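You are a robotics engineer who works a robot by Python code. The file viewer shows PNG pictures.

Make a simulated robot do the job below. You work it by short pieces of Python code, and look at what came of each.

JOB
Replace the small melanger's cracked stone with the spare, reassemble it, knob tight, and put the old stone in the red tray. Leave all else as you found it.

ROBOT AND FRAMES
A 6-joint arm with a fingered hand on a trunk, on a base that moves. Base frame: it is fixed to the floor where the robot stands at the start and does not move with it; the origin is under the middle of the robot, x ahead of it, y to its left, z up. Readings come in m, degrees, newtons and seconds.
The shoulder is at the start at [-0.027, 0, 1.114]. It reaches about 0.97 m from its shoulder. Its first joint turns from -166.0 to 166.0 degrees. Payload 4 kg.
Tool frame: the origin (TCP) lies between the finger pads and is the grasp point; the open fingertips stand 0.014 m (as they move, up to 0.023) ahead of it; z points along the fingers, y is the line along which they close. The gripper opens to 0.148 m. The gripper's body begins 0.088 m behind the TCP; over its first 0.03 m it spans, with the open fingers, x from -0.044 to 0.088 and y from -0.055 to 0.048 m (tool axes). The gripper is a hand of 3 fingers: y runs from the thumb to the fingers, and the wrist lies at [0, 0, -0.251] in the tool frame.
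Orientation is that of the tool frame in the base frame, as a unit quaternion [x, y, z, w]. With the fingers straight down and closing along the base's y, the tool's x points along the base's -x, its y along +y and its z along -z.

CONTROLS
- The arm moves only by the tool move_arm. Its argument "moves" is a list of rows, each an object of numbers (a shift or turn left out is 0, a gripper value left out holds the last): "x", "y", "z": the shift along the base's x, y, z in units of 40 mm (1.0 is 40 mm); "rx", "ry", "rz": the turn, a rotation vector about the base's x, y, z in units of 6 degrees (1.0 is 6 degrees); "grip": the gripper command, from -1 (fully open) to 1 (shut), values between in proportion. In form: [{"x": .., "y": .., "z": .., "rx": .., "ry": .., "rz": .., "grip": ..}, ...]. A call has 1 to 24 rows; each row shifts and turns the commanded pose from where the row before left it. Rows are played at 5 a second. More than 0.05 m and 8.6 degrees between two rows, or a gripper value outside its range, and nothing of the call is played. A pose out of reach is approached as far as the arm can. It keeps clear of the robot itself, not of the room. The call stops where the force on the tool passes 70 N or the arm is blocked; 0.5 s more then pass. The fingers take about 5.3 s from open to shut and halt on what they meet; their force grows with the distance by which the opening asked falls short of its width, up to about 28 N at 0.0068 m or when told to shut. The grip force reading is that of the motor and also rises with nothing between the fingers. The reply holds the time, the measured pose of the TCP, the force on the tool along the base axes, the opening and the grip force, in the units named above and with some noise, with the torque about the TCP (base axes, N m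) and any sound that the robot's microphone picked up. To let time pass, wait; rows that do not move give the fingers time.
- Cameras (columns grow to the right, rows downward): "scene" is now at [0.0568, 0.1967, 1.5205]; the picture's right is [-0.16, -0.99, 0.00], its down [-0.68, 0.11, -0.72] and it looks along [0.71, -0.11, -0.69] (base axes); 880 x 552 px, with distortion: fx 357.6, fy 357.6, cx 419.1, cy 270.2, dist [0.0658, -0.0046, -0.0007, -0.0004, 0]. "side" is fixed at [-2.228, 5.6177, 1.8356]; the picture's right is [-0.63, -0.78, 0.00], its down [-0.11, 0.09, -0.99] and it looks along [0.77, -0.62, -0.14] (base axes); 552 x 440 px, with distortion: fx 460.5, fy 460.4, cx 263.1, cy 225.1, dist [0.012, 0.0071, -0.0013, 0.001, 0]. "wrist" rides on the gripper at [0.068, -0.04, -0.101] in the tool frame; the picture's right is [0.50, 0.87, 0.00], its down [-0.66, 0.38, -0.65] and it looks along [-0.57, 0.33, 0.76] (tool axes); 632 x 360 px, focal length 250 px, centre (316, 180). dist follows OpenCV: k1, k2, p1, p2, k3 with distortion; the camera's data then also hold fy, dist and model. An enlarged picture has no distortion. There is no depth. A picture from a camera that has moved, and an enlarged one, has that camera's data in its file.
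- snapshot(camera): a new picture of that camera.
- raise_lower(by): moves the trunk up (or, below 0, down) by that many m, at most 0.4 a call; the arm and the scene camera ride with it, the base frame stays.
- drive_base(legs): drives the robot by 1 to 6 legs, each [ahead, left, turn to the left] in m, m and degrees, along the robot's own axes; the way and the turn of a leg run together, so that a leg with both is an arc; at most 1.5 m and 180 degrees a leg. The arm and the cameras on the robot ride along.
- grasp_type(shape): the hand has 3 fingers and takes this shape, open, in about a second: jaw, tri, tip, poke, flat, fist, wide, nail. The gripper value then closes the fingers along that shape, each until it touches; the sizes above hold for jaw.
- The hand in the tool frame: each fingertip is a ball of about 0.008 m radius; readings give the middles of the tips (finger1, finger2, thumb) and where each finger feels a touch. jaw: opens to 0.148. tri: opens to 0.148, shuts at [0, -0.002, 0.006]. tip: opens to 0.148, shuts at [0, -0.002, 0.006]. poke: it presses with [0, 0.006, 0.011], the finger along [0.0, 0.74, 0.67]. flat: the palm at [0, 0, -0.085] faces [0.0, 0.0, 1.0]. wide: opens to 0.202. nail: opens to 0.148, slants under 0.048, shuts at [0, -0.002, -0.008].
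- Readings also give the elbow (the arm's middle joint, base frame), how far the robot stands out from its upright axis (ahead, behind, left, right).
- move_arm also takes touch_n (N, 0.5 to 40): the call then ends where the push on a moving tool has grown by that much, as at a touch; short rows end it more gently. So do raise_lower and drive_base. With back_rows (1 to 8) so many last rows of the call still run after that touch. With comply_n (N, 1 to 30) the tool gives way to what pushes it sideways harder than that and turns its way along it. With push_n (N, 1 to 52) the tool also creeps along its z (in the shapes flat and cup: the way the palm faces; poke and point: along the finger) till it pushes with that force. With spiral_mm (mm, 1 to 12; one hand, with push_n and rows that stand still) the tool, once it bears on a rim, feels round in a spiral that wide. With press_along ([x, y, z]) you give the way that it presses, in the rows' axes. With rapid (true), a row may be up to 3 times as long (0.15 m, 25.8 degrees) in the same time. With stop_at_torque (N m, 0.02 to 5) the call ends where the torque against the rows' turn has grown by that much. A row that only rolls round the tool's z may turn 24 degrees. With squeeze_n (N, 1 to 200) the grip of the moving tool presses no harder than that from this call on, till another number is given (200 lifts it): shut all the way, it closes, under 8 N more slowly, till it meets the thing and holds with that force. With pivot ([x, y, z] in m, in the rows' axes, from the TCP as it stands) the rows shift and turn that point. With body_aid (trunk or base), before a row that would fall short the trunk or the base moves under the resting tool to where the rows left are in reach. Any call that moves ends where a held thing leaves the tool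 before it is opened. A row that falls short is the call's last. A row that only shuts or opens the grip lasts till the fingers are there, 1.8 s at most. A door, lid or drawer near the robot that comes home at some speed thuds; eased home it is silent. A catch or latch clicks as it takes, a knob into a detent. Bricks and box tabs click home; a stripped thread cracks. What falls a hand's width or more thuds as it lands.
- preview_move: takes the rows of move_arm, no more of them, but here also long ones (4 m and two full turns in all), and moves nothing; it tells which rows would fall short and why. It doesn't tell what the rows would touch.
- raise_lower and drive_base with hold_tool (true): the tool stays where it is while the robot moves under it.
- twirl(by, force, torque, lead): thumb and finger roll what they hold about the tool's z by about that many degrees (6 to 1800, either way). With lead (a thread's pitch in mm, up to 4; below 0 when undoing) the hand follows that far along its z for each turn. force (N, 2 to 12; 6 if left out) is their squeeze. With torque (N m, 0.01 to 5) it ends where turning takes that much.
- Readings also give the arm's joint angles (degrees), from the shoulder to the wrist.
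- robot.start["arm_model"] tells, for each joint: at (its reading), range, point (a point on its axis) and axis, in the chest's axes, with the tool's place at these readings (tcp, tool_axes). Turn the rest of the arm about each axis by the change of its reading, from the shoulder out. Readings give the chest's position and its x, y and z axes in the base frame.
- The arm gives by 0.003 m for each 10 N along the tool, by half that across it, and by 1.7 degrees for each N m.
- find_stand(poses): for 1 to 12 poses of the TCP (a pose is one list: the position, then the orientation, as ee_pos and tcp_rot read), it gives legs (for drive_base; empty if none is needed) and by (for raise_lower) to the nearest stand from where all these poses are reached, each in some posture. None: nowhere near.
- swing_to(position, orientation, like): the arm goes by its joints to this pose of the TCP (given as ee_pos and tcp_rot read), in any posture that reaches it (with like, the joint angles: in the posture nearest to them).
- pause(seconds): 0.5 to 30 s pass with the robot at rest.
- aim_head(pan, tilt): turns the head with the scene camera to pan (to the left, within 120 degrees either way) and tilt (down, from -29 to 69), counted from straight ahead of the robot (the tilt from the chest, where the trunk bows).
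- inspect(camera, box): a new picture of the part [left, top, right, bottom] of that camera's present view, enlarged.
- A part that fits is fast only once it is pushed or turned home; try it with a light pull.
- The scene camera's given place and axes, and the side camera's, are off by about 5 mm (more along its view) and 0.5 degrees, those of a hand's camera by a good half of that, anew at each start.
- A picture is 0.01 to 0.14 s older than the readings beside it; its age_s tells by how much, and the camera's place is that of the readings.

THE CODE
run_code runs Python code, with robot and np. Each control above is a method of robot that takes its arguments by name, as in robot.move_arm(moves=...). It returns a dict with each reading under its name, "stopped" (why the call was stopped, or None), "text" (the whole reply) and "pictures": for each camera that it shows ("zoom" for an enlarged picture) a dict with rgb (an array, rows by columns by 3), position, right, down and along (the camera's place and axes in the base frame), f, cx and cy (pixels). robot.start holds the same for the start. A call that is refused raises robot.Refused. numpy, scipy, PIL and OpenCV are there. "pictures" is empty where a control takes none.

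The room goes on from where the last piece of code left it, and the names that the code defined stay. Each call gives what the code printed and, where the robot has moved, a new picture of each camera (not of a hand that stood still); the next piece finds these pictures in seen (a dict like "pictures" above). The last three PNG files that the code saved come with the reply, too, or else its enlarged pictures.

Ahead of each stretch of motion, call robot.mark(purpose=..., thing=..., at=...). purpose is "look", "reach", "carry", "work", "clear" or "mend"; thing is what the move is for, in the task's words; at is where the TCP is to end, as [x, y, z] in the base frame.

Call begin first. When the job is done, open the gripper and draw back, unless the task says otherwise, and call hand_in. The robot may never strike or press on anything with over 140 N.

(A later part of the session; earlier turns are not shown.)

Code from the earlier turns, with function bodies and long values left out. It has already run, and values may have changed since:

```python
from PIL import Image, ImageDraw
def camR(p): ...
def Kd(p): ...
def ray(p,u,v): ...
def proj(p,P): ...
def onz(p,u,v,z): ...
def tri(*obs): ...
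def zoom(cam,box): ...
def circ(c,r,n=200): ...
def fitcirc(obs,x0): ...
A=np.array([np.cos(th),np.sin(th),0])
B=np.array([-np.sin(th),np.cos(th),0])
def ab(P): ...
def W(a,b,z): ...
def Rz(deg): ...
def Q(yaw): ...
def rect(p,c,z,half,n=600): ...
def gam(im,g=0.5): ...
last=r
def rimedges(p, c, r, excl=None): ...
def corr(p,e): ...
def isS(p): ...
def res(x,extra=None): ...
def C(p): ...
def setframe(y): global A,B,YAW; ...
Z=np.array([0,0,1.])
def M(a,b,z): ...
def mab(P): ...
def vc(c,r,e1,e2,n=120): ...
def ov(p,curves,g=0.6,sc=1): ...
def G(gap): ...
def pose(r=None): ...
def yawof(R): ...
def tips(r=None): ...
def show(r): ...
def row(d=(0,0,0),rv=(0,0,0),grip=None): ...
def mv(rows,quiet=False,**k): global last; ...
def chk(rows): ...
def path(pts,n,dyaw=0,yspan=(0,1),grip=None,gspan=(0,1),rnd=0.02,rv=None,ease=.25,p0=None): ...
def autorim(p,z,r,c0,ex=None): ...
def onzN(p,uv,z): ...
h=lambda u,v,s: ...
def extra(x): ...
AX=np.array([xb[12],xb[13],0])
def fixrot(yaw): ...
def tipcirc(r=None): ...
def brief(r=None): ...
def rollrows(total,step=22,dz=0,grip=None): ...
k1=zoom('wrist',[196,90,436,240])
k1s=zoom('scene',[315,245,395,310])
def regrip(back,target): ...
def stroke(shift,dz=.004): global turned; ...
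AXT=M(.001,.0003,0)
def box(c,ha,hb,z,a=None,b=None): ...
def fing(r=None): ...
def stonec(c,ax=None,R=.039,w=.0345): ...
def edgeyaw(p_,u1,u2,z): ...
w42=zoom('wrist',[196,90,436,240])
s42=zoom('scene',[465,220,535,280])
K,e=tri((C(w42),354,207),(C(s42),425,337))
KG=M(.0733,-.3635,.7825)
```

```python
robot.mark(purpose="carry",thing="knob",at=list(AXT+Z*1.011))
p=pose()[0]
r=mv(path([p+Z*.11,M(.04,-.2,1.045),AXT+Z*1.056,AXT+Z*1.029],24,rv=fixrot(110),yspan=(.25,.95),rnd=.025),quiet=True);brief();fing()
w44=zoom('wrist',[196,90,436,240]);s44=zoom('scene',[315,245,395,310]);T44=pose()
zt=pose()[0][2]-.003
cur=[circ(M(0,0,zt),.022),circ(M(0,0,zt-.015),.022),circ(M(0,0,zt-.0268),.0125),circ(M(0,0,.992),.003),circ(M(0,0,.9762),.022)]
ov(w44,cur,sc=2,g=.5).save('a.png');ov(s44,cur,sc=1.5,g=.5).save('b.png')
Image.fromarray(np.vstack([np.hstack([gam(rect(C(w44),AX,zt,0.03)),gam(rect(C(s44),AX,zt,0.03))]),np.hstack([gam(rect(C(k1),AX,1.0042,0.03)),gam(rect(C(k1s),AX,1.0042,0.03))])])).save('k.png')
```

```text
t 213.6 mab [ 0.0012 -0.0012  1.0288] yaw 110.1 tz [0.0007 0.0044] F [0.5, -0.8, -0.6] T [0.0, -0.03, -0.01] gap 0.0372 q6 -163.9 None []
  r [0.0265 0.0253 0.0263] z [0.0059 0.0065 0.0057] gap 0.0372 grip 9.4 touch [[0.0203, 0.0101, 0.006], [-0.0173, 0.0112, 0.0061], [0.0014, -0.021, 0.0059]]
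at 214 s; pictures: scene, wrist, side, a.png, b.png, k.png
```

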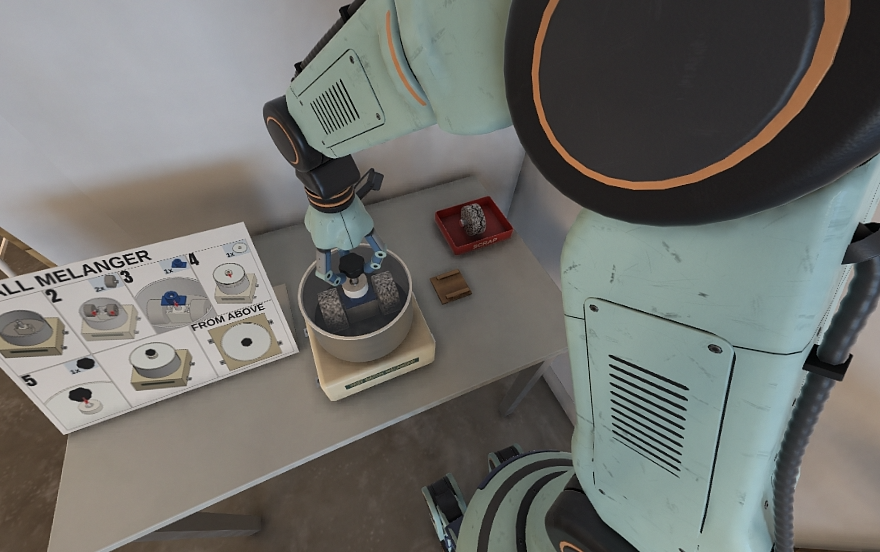

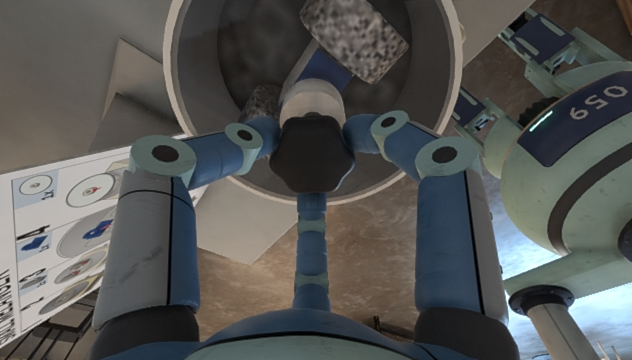

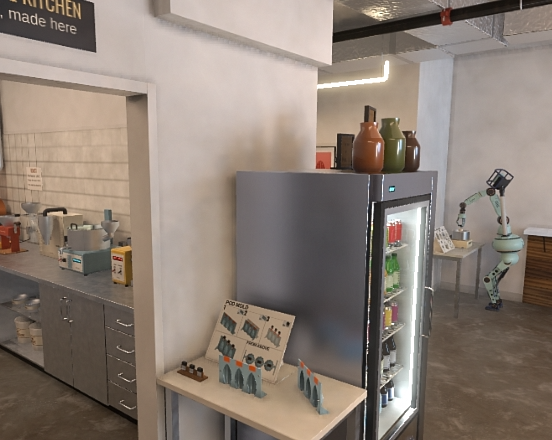

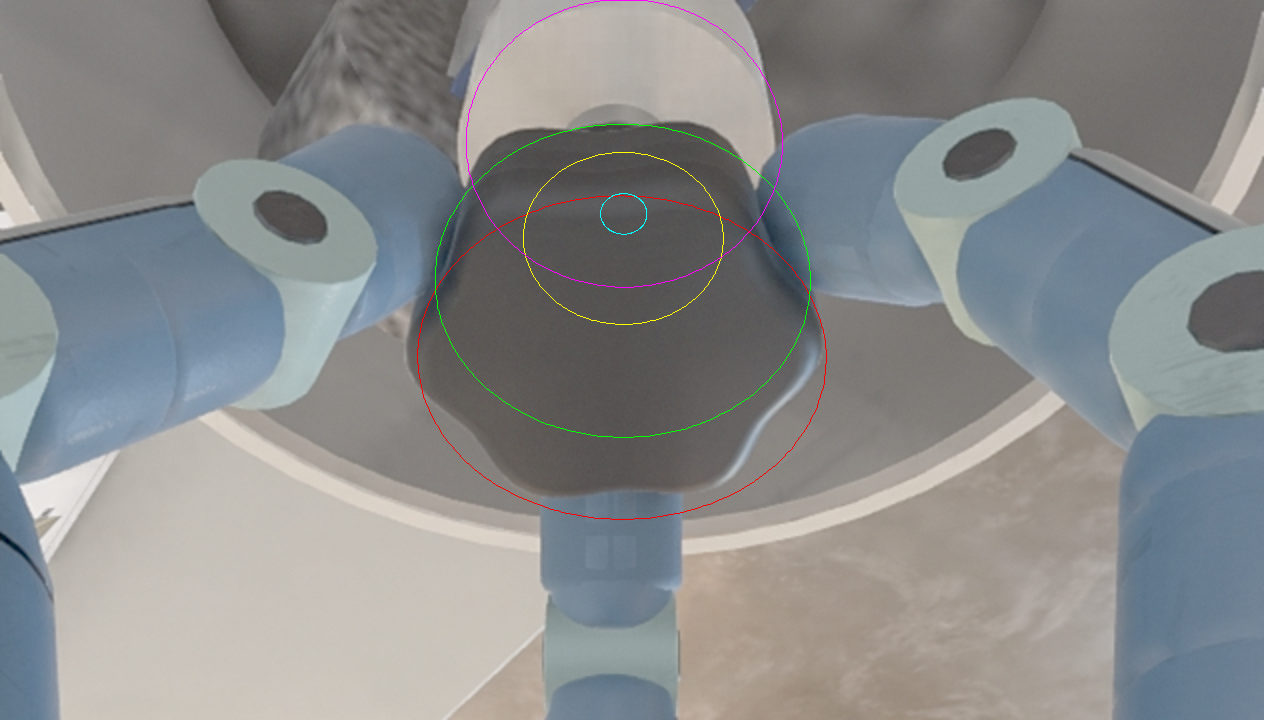

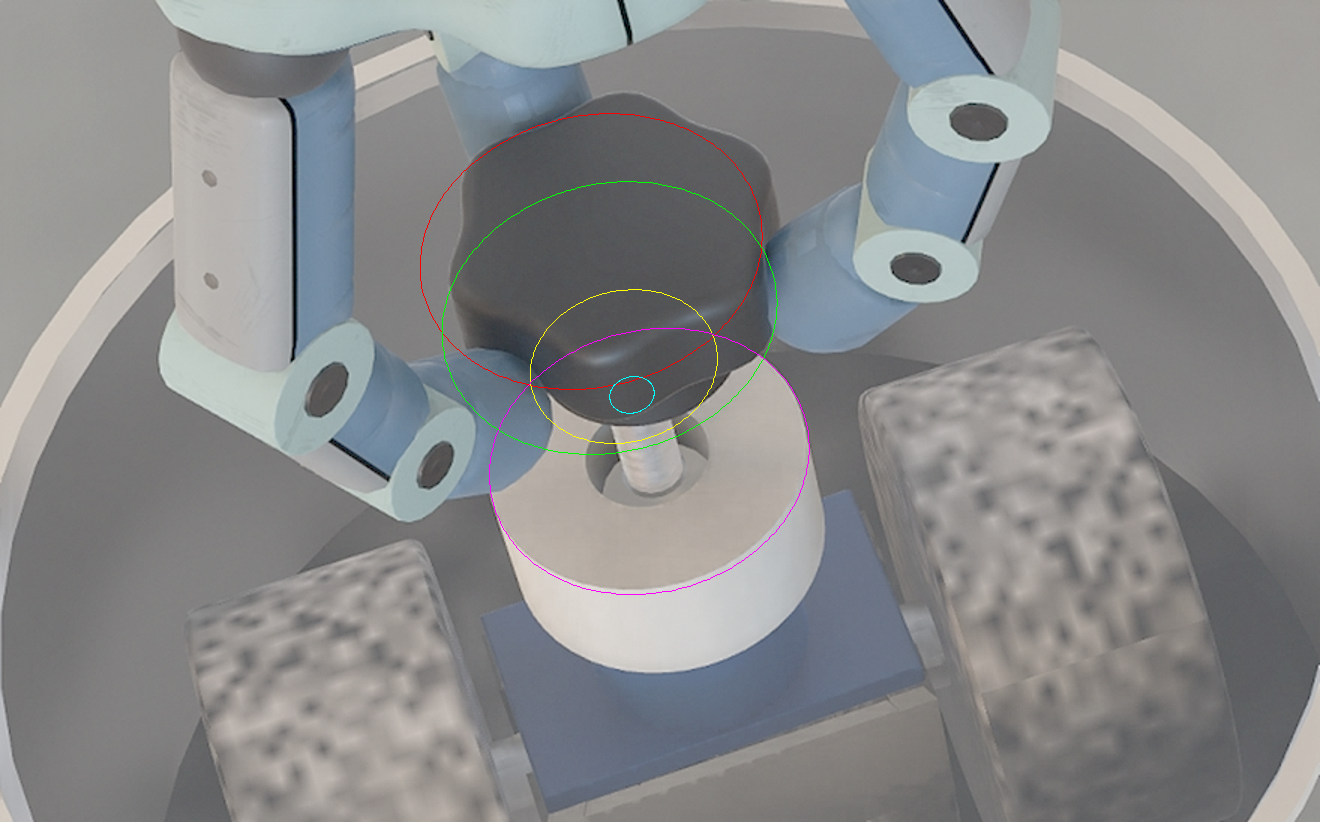

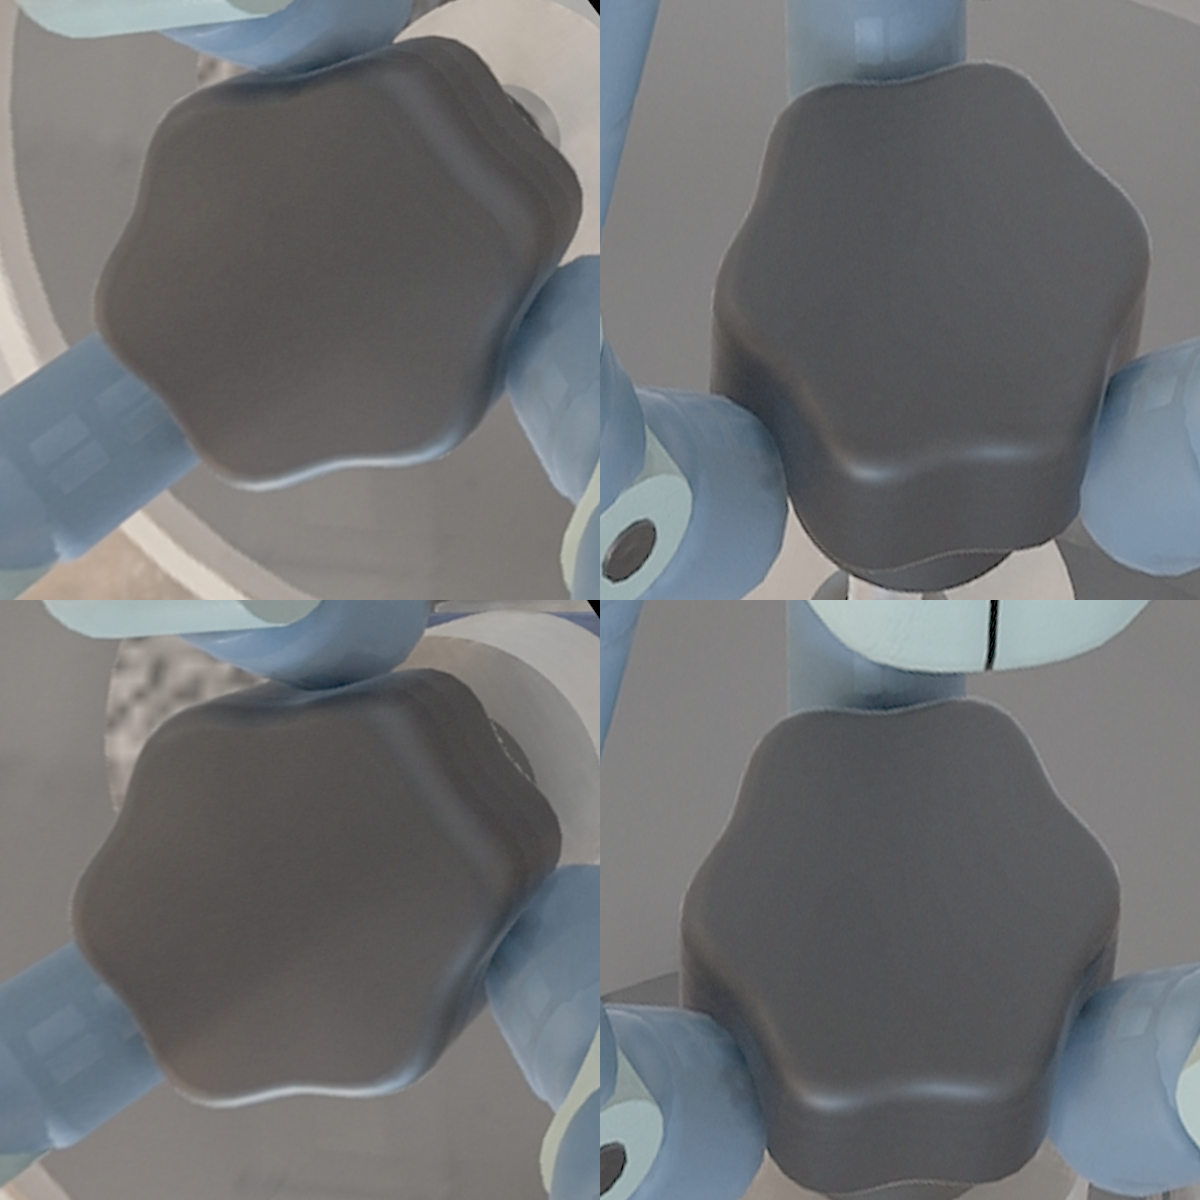

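```python
d=-A*.0024+B*.0027
r=mv([row(d/2-Z*.002)]*2+[row(),row()],quiet=True);brief();fing()
def kview():
    global w45,s45
    w45=zoom('wrist',[196,90,436,240]);s45=zoom('scene',[315,245,395,310]);zt=pose()[0][2]-.0025
    im=Image.fromarray(np.hstack([gam(rect(C(w45),AX,zt,0.03)),gam(rect(C(s45),AX,zt,0.03))]));dd=ImageDraw.Draw(im)
    for cx,cy in((292,297),(900,303)):dd.ellipse([cx-220,cy-220,cx+220,cy+220],outline='red')
    im.save('k.png');Image.fromarray(gam(s45['rgb'],.6)).save('b.png')
kview()
```

```text
t 214.4 mab [-0.0001  0.0003  1.025 ] yaw 110.1 tz [0.0007 0.0044] F [-0.02, -0.44, -0.13] T [0.0, 0.0, -0.03] gap 0.0372 q6 -163.5 None []
  r [0.0265 0.0253 0.0263] z [0.0059 0.0065 0.0057] gap 0.0372 grip 9.0 touch [[0.0188, 0.0093, 0.0056], [-0.0166, 0.0114, 0.0059], [0.0004, -0.0217, 0.0062]]
at 214 s; pictures: scene, wrist, side, k.png, b.png
```

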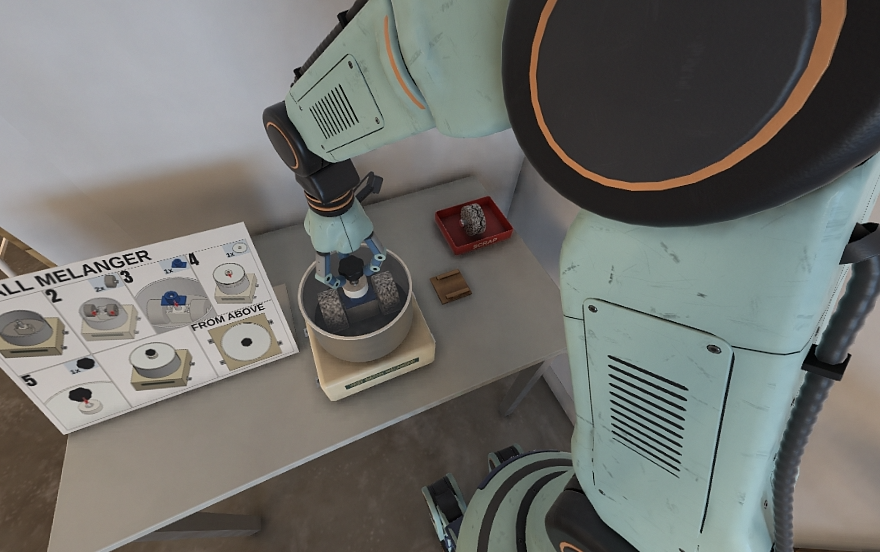

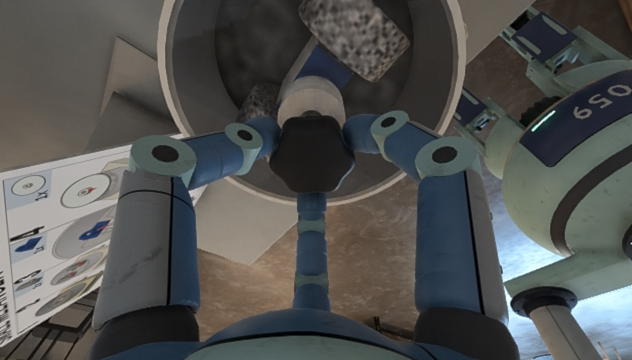

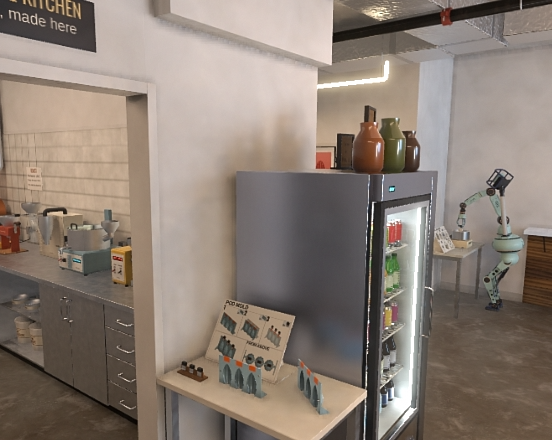

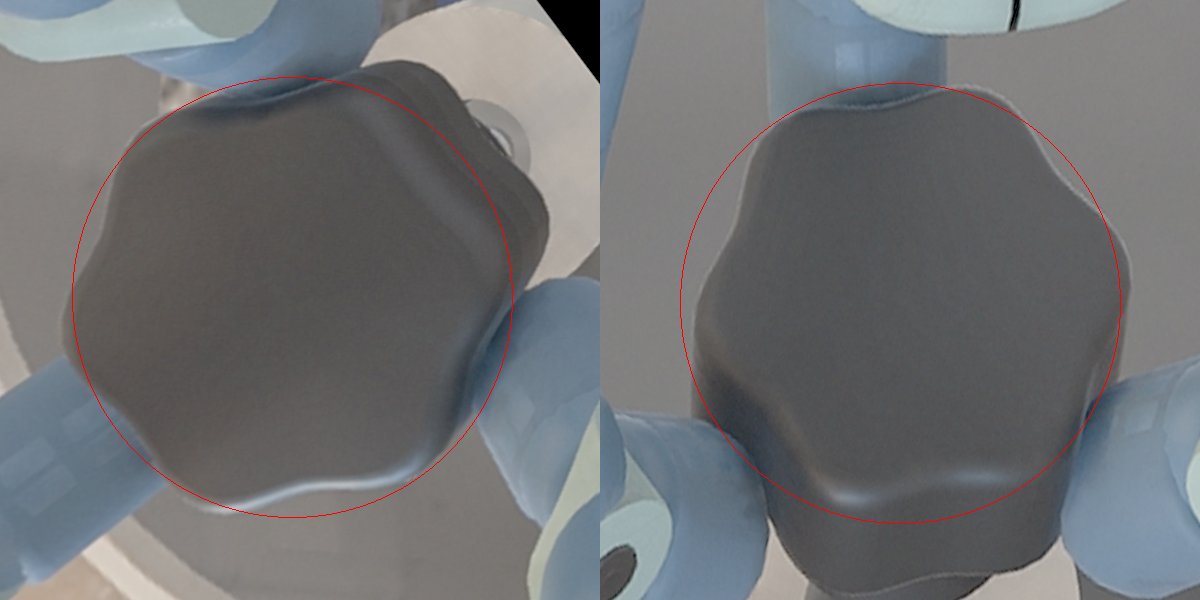

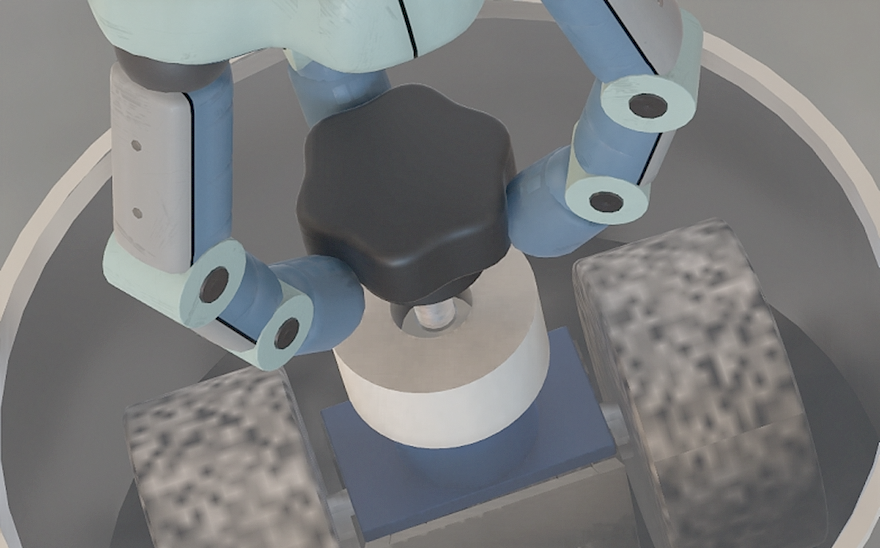

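```python
r=mv([row(-Z*.001)]*19,quiet=True,touch_n=3.5);brief();fing();kview()
```

```text
t 218.5 mab [-0.0005  0.0016  1.0098] yaw 110.1 tz [0.0007 0.0044] F [-1.0, 1.3, 0.6] T [-0.02, 0.03, -0.04] gap 0.037 q6 -163.3 stopped in row 18: the force on the tool changed by as much as was asked; the commanded pose now lies on the row's line, as far along as the tool got []
  r [0.0265 0.0253 0.0261] z [0.0059 0.0065 0.0046] gap 0.037 grip 12.7 touch [[0.0182, 0.0096, 0.0054], [-0.0171, 0.0113, 0.0063], [0.0012, -0.0209, 0.005]]
at 218 s; pictures: scene, wrist, side, k.png, b.png
```

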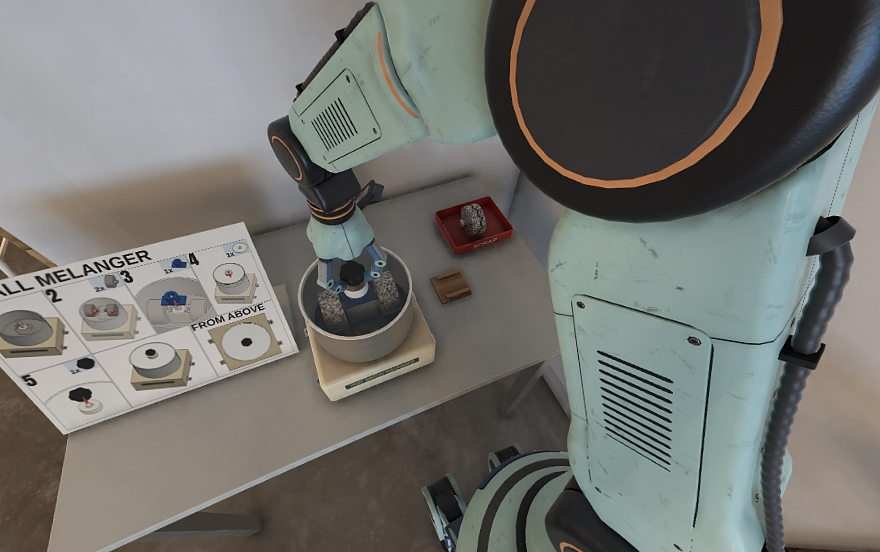

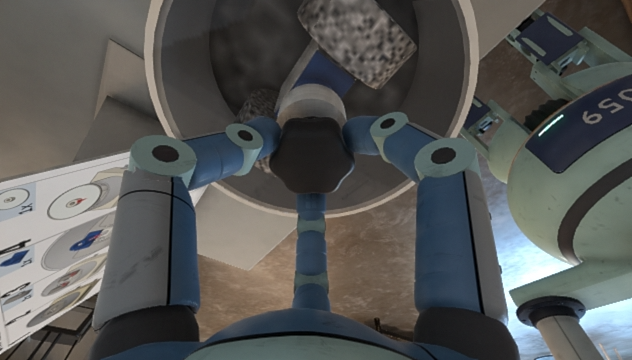

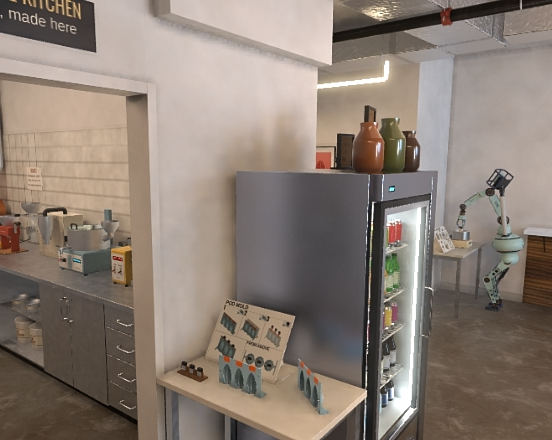

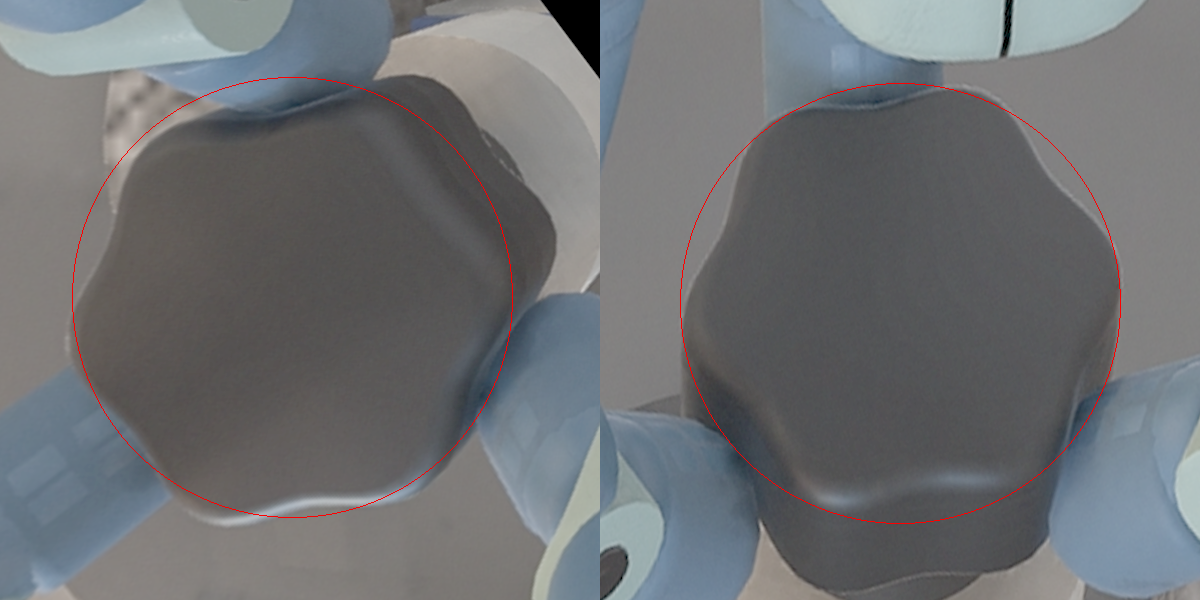

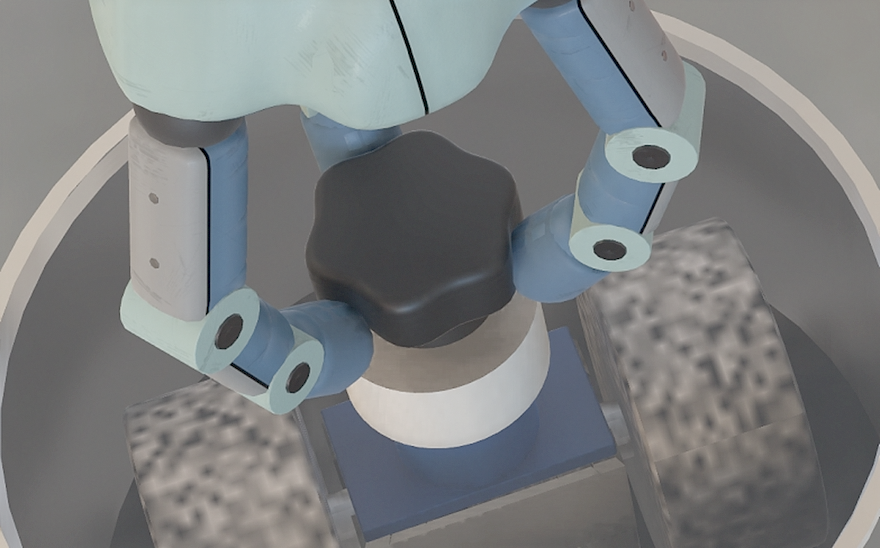

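```python
robot.mark(purpose="work",thing="knob",at=list(AXT+Z*1.004))
piv=A*.0012-B*.0010
rows=[row(-Z*.0005,(0,0,-5))]*2+rollrows(-315,20,dz=-.0014)+[row(),row(),row()]
r=mv(rows,quiet=True,rapid=True,stop_at_torque=.3,pivot=[float(v) for v in piv]);brief();fing();back=325
j1=zoom('scene',[315,245,395,310]);_=zoom('wrist',[196,90,436,240])
```

```text
t 222.9 mab [-0.002   0.001   1.0084] yaw 144.9 tz [-0.0013  0.0025] F [-2.17, 1.05, 0.46] T [-0.06, -0.01, 0.04] gap 0.0381 q6 161.6 None []
  r [0.0265 0.0253 0.0261] z [0.0059 0.0065 0.0046] gap 0.0381 grip 12.7 touch [[0.0181, 0.0095, 0.0057], [-0.0172, 0.0114, 0.0063], [0.0002, -0.0207, 0.0041]]
at 223 s; pictures: scene, wrist, side, 282_zoom.png, 283_zoom.png
```

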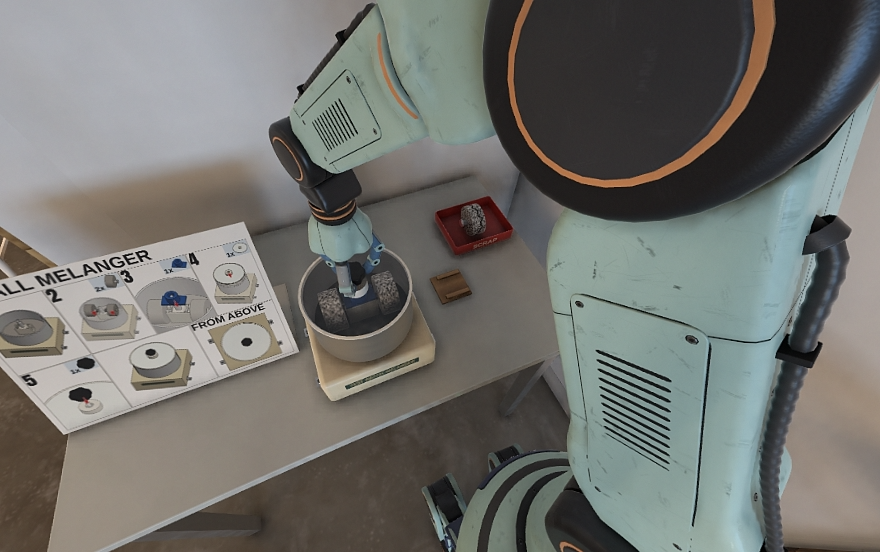

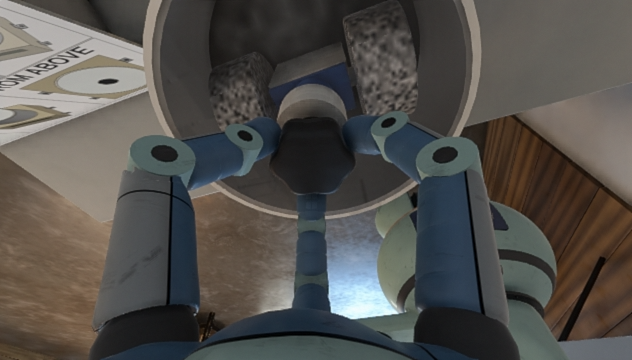

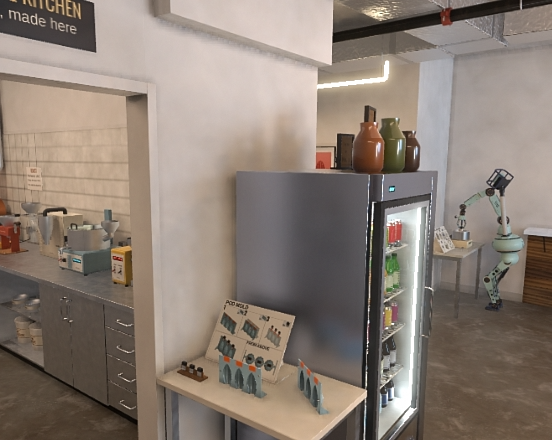

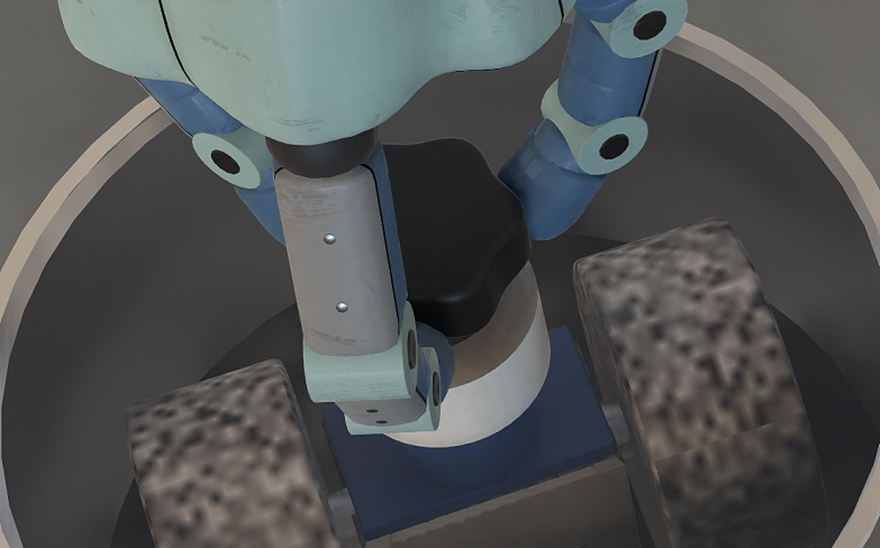

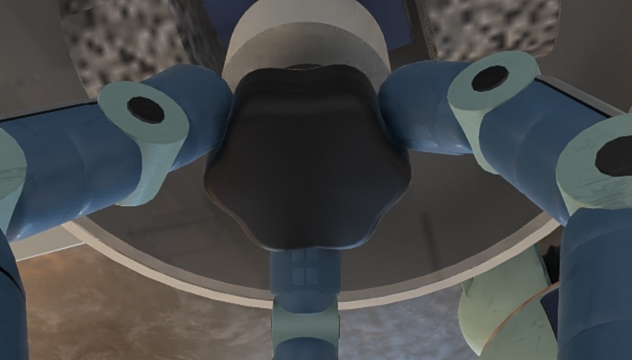

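```python
r=mv([row(Z*.0013)]*3+[row(),row(),row()],quiet=True,touch_n=6);brief();fing()
_=zoom('scene',[315,245,395,310])
```

```text
t 224.3 mab [-0.0021  0.0012  1.0086] yaw 145.0 tz [-0.0013  0.0025] F [-0.9, -0.4, -1.9] T [0.0, 0.0, 0.06] gap 0.038 q6 161.5 stopped in row 4: the force on the tool changed by as much as was asked; the commanded pose now lies on the row's line, as far along as the tool got []
  r [0.0265 0.0253 0.0261] z [0.0059 0.0065 0.0046] gap 0.038 grip 12.4 touch [[0.019, 0.0094, 0.0058], [-0.017, 0.0108, 0.0062], [0.0009, -0.0215, 0.0048]]
at 224 s; pictures: scene, wrist, side, 286_zoom.png
```

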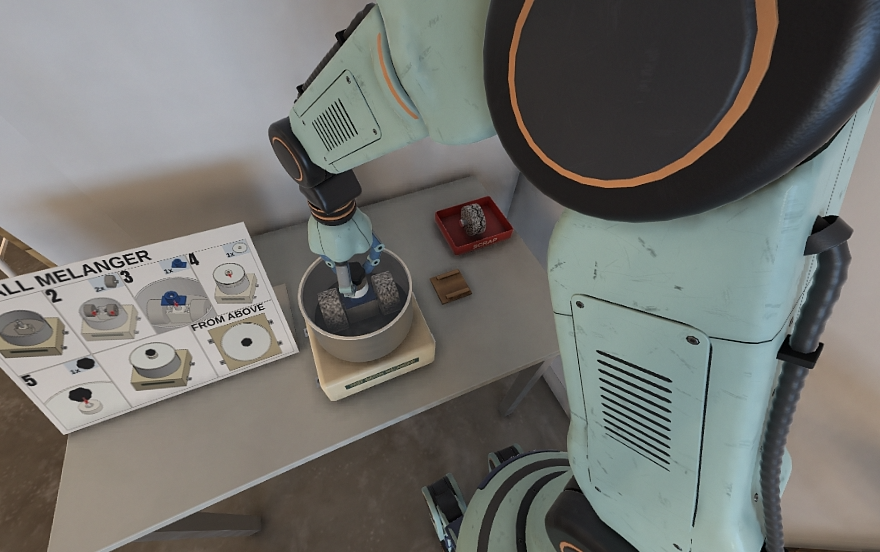

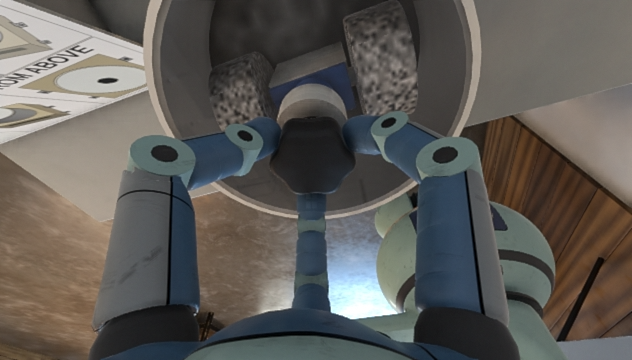

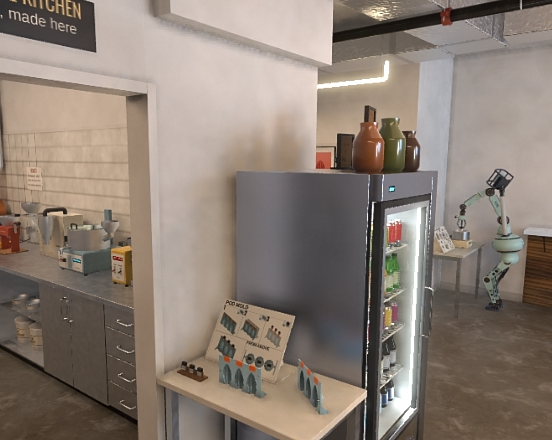

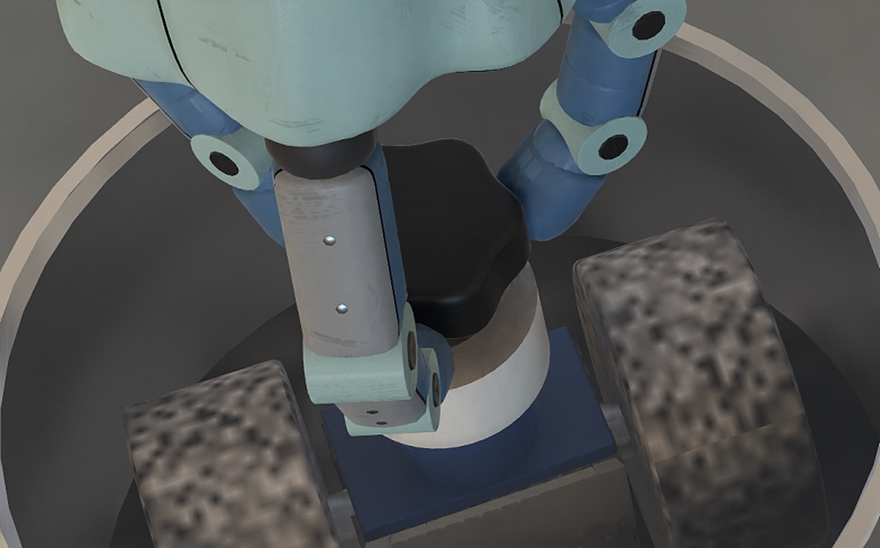

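```python
def rewind(z,sq,ang=300):
    d=M(.0007,.0005,z)-pose()[0]
    r=mv([row(grip=G(.056))]+rollrows(ang,24)+[row(d,grip=G(.05)),row(grip=1),row(),row()],quiet=True,squeeze_n=sq);brief();fing()
    return .035<r['finger_gap']<.043
for k in range(2):
    if not rewind(1.0075-.00105*k,18):break
    r=mv(rollrows(-300,21,dz=-.0011),quiet=True,rapid=True,stop_at_torque=.3);brief();back+=300
    if r['stopped']:break
print(back);j2=zoom('scene',[315,245,395,310]);_=zoom('wrist',[196,90,436,240])
```

```text
t 229.7 mab [ 0.0005 -0.0014  1.006 ] yaw 85.2 tz [-0.0041  0.0044] F [-0.86, -0.77, 0.02] T [-0.01, 0.03, -0.04] gap 0.0413 q6 -138.8 None []
  r [0.025  0.0261 0.0275] z [0.0048 0.0045 0.0048] gap 0.0413 grip 17.7 touch [[0.0169, 0.0103, 0.0056], [-0.0178, 0.0114, 0.0047], [-0.0025, -0.0218, 0.0039]]
t 233.2 mab [ 0.0011 -0.0007  1.0061] yaw 144.8 tz [-0.0063 -0.0001] F [1.1, -2.5, 1.1] T [-0.01, -0.01, 0.06] gap 0.0408 q6 161.5 None []
t 238.6 mab [0.0012 0.0014 1.0048] yaw 84.9 tz [0.0043 0.0012] F [0.63, -0.24, 0.09] T [0.04, 0.01, -0.03] gap 0.0384 q6 -137.9 None []
  r [0.0281 0.0259 0.0253] z [0.0052 0.0041 0.0061] gap 0.0384 grip 12.0 touch [[0.0198, 0.0104, 0.0049], [-0.019, 0.0098, 0.0048], [-0.0014, -0.0199, 0.0062]]
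t 242.3 mab [-0.0004  0.0022  1.0045] yaw 144.7 tz [-0.0019  0.0006] F [-3.3, -3.3, 0.2] T [-0.01, -0.04, 0.01] gap 0.0367 q6 161.9 None []
925
at 242 s; pictures: scene, wrist, side, 292_zoom.png, 293_zoom.png
```

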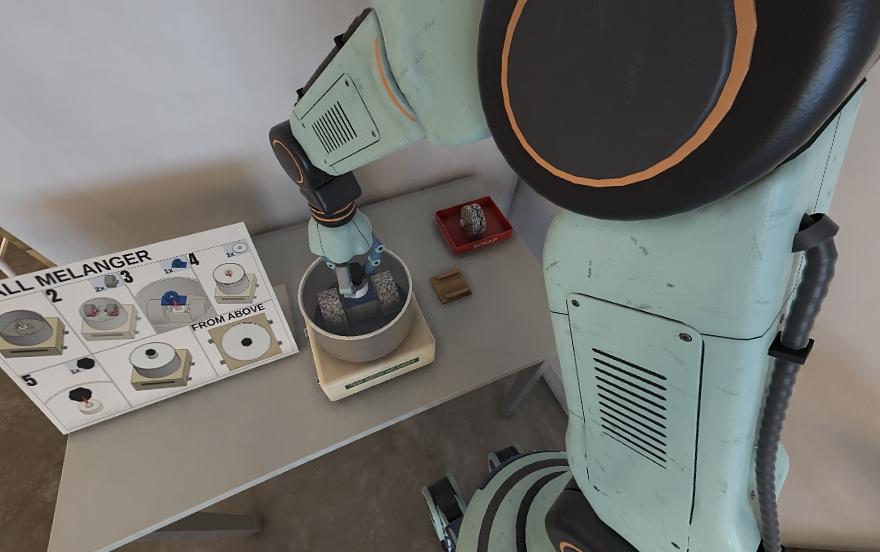

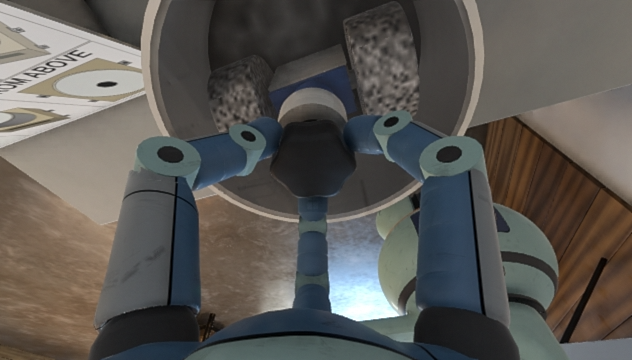

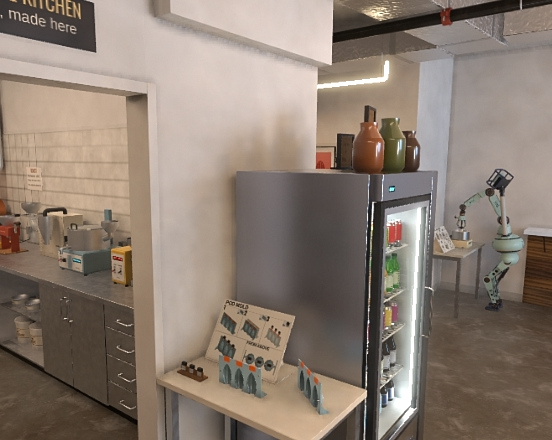

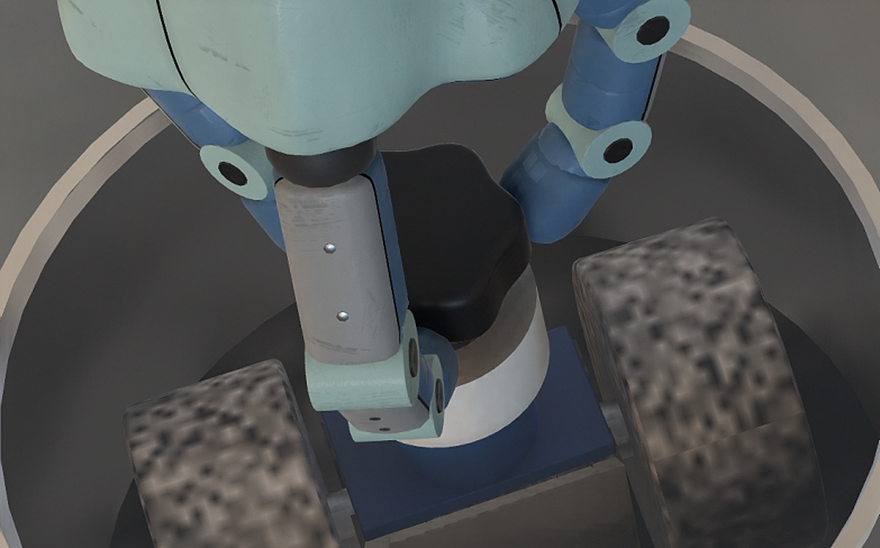

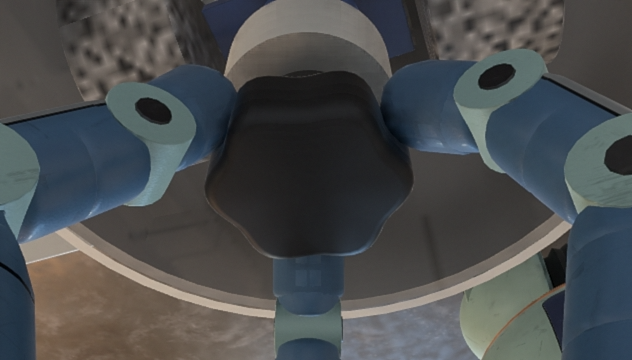

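```python
if rewind(1.0055,200):
    r=mv(rollrows(-220,21,dz=-.0008)+[row(-Z*.00003,(0,0,-8))]*10,quiet=True,rapid=True,stop_at_torque=.3);brief();fing()
    if not r['stopped']:back+=300
print(back);j3=zoom('scene',[315,245,395,310]);_=zoom('wrist',[196,90,436,240])
```

```text
t 247.9 mab [0.0026 0.0007 1.0054] yaw 84.9 tz [0.0044 0.004 ] F [3.18, 1.36, -0.09] T [-0.03, 0.01, 0.03] gap 0.0372 q6 -138.5 None []
  r [0.027  0.0253 0.0225] z [0.0049 0.0035 0.0049] gap 0.0372 grip 27.6 touch [[0.0196, 0.0112, 0.0047], [-0.0181, 0.0119, 0.0041], [0.0015, -0.0178, 0.0054]]
t 252.7 mab [0.0002 0.002  1.0054] yaw 145.1 tz [-0.0045  0.0056] F [-4.2, 5.3, 0.3] T [0.05, -0.03, 0.05] gap 0.0376 q6 160.9 None []
  r [0.027  0.025  0.0244] z [0.0053 0.0041 0.0048] gap 0.0376 grip 27.9 touch [[0.0196, 0.0102, 0.0052], [-0.0187, 0.0097, 0.0037], [0.0008, -0.0189, 0.0048]]
1225
at 253 s; pictures: scene, wrist, side, 297_zoom.png, 298_zoom.png
```

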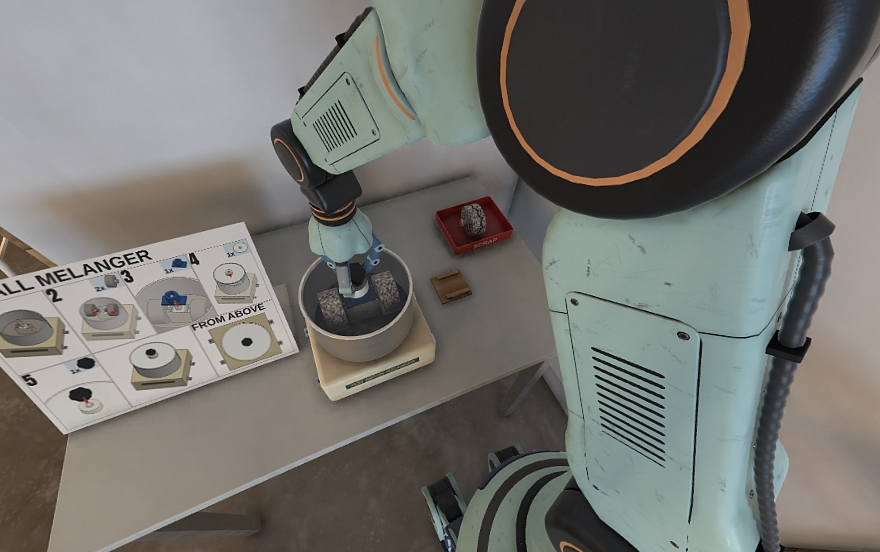

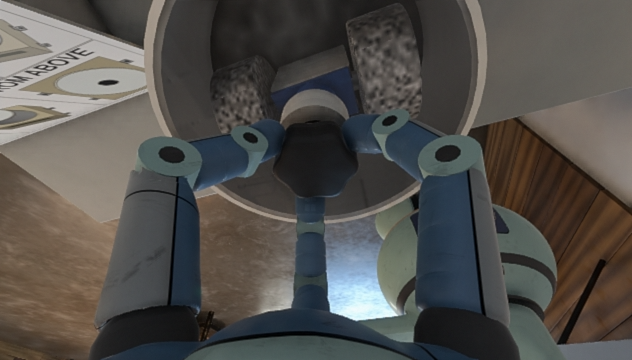

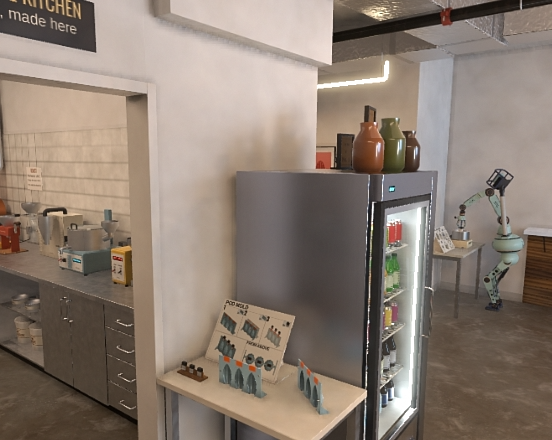

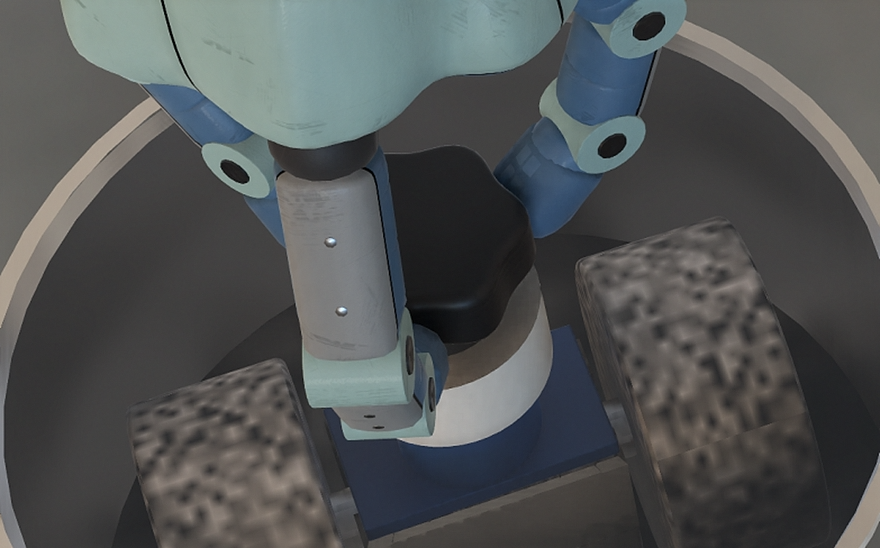

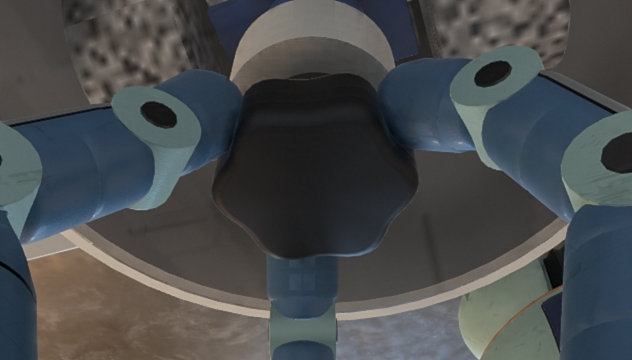

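```python
if rewind(1.004,200):
    y0=last['joint angles'][-1]
    r=mv([row(-Z*.00003,(0,0,-8))]*24,quiet=True,stop_at_torque=.25);brief();fing()
    if not r['stopped']:
        r=mv([row(-Z*.000015,(0,0,-4.4))]*24,quiet=True,stop_at_torque=.25);brief();fing()
    print('turned',back+r['joint angles'][-1]-y0);show(r)
j4=zoom('scene',[315,245,395,310]);_=zoom('wrist',[196,90,436,240])
```

```text
t 258.8 mab [ 0.0024 -0.0011  1.003 ] yaw 85.2 tz [-0.0053  0.0087] F [-0.83, -0.61, 0.06] T [0.03, 0.03, 0.0] gap 0.0425 q6 -139.4 None []
  r [0.0245 0.0263 0.0241] z [0.0036 0.0053 0.0032] gap 0.0425 grip 28.1 touch [[0.0183, 0.0108, 0.0044], [-0.0192, 0.0104, 0.0047], [-0.0012, -0.0192, 0.003]]
t 263.9 mab [-0.0006  0.0015  1.0046] yaw -106.7 tz [-0.0064 -0.0048] F [-7.4, 6.9, -0.2] T [0.03, 0.05, 0.03] gap 0.0416 q6 53.5 None []
  r [0.0239 0.0266 0.0248] z [0.0046 0.0045 0.0039] gap 0.0416 grip 27.8 touch [[0.017, 0.0098, 0.0031], [-0.0195, 0.0088, 0.0048], [-0.0011, -0.0212, 0.0036]]
t 270.0 mab [0.0024 0.0018 1.0023] yaw 155.6 tz [-0.0035  0.0028] F [-0.8, 0.6, 0.2] T [-0.06, 0.02, 0.16] gap 0.0409 q6 150.7 stopped in row 23: the torque grew by the amount asked; the commanded pose is now the measured one []
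  r [0.0251 0.0267 0.0236] z [0.0043 0.0061 0.0042] gap 0.0409 grip 28.1 touch [[0.0182, 0.0107, 0.0034], [-0.0194, 0.0107, 0.0054], [-0.0008, -0.0186, 0.0041]]
turned 1515.1000000000001
clock: 270.0
ee_pos: [0.6876, 0.1186, 1.0023]
tcp_rot: [0.977, -0.211, -0.002, -0.001]
force: [-0.8, 0.6, 0.2]
ft_torque: [-0.06, 0.02, 0.16]
finger_gap: 0.0409
grasp_force: 28.1
fingertips: [[0.0218, 0.0124, 0.0043], [-0.0229, 0.0138, 0.0061], [0.0, -0.0236, 0.0042]]
touch: [[0.0182, 0.0107, 0.0034], [-0.0194, 0.0107, 0.0054], [-0.0008, -0.0186, 0.0041]]
joint angles: [-20.6, 14.0, 0.0, 108.5, -3.4, 50.0, 150.7]
joints allow a turn about the tool's z of: [20.0, -320.0]
stopped in row 23: the torque grew by the amount asked; the commanded pose is now the measured one
  mab [0.0024 0.0018 1.0023] yaw 155.6 toolz [-0.0035  0.0028 -1.    ] stopped stopped in row 23: the torque grew by the amount asked; the commanded pose is now the measured one
at 270 s; pictures: scene, wrist, side, 303_zoom.png, 304_zoom.png
```

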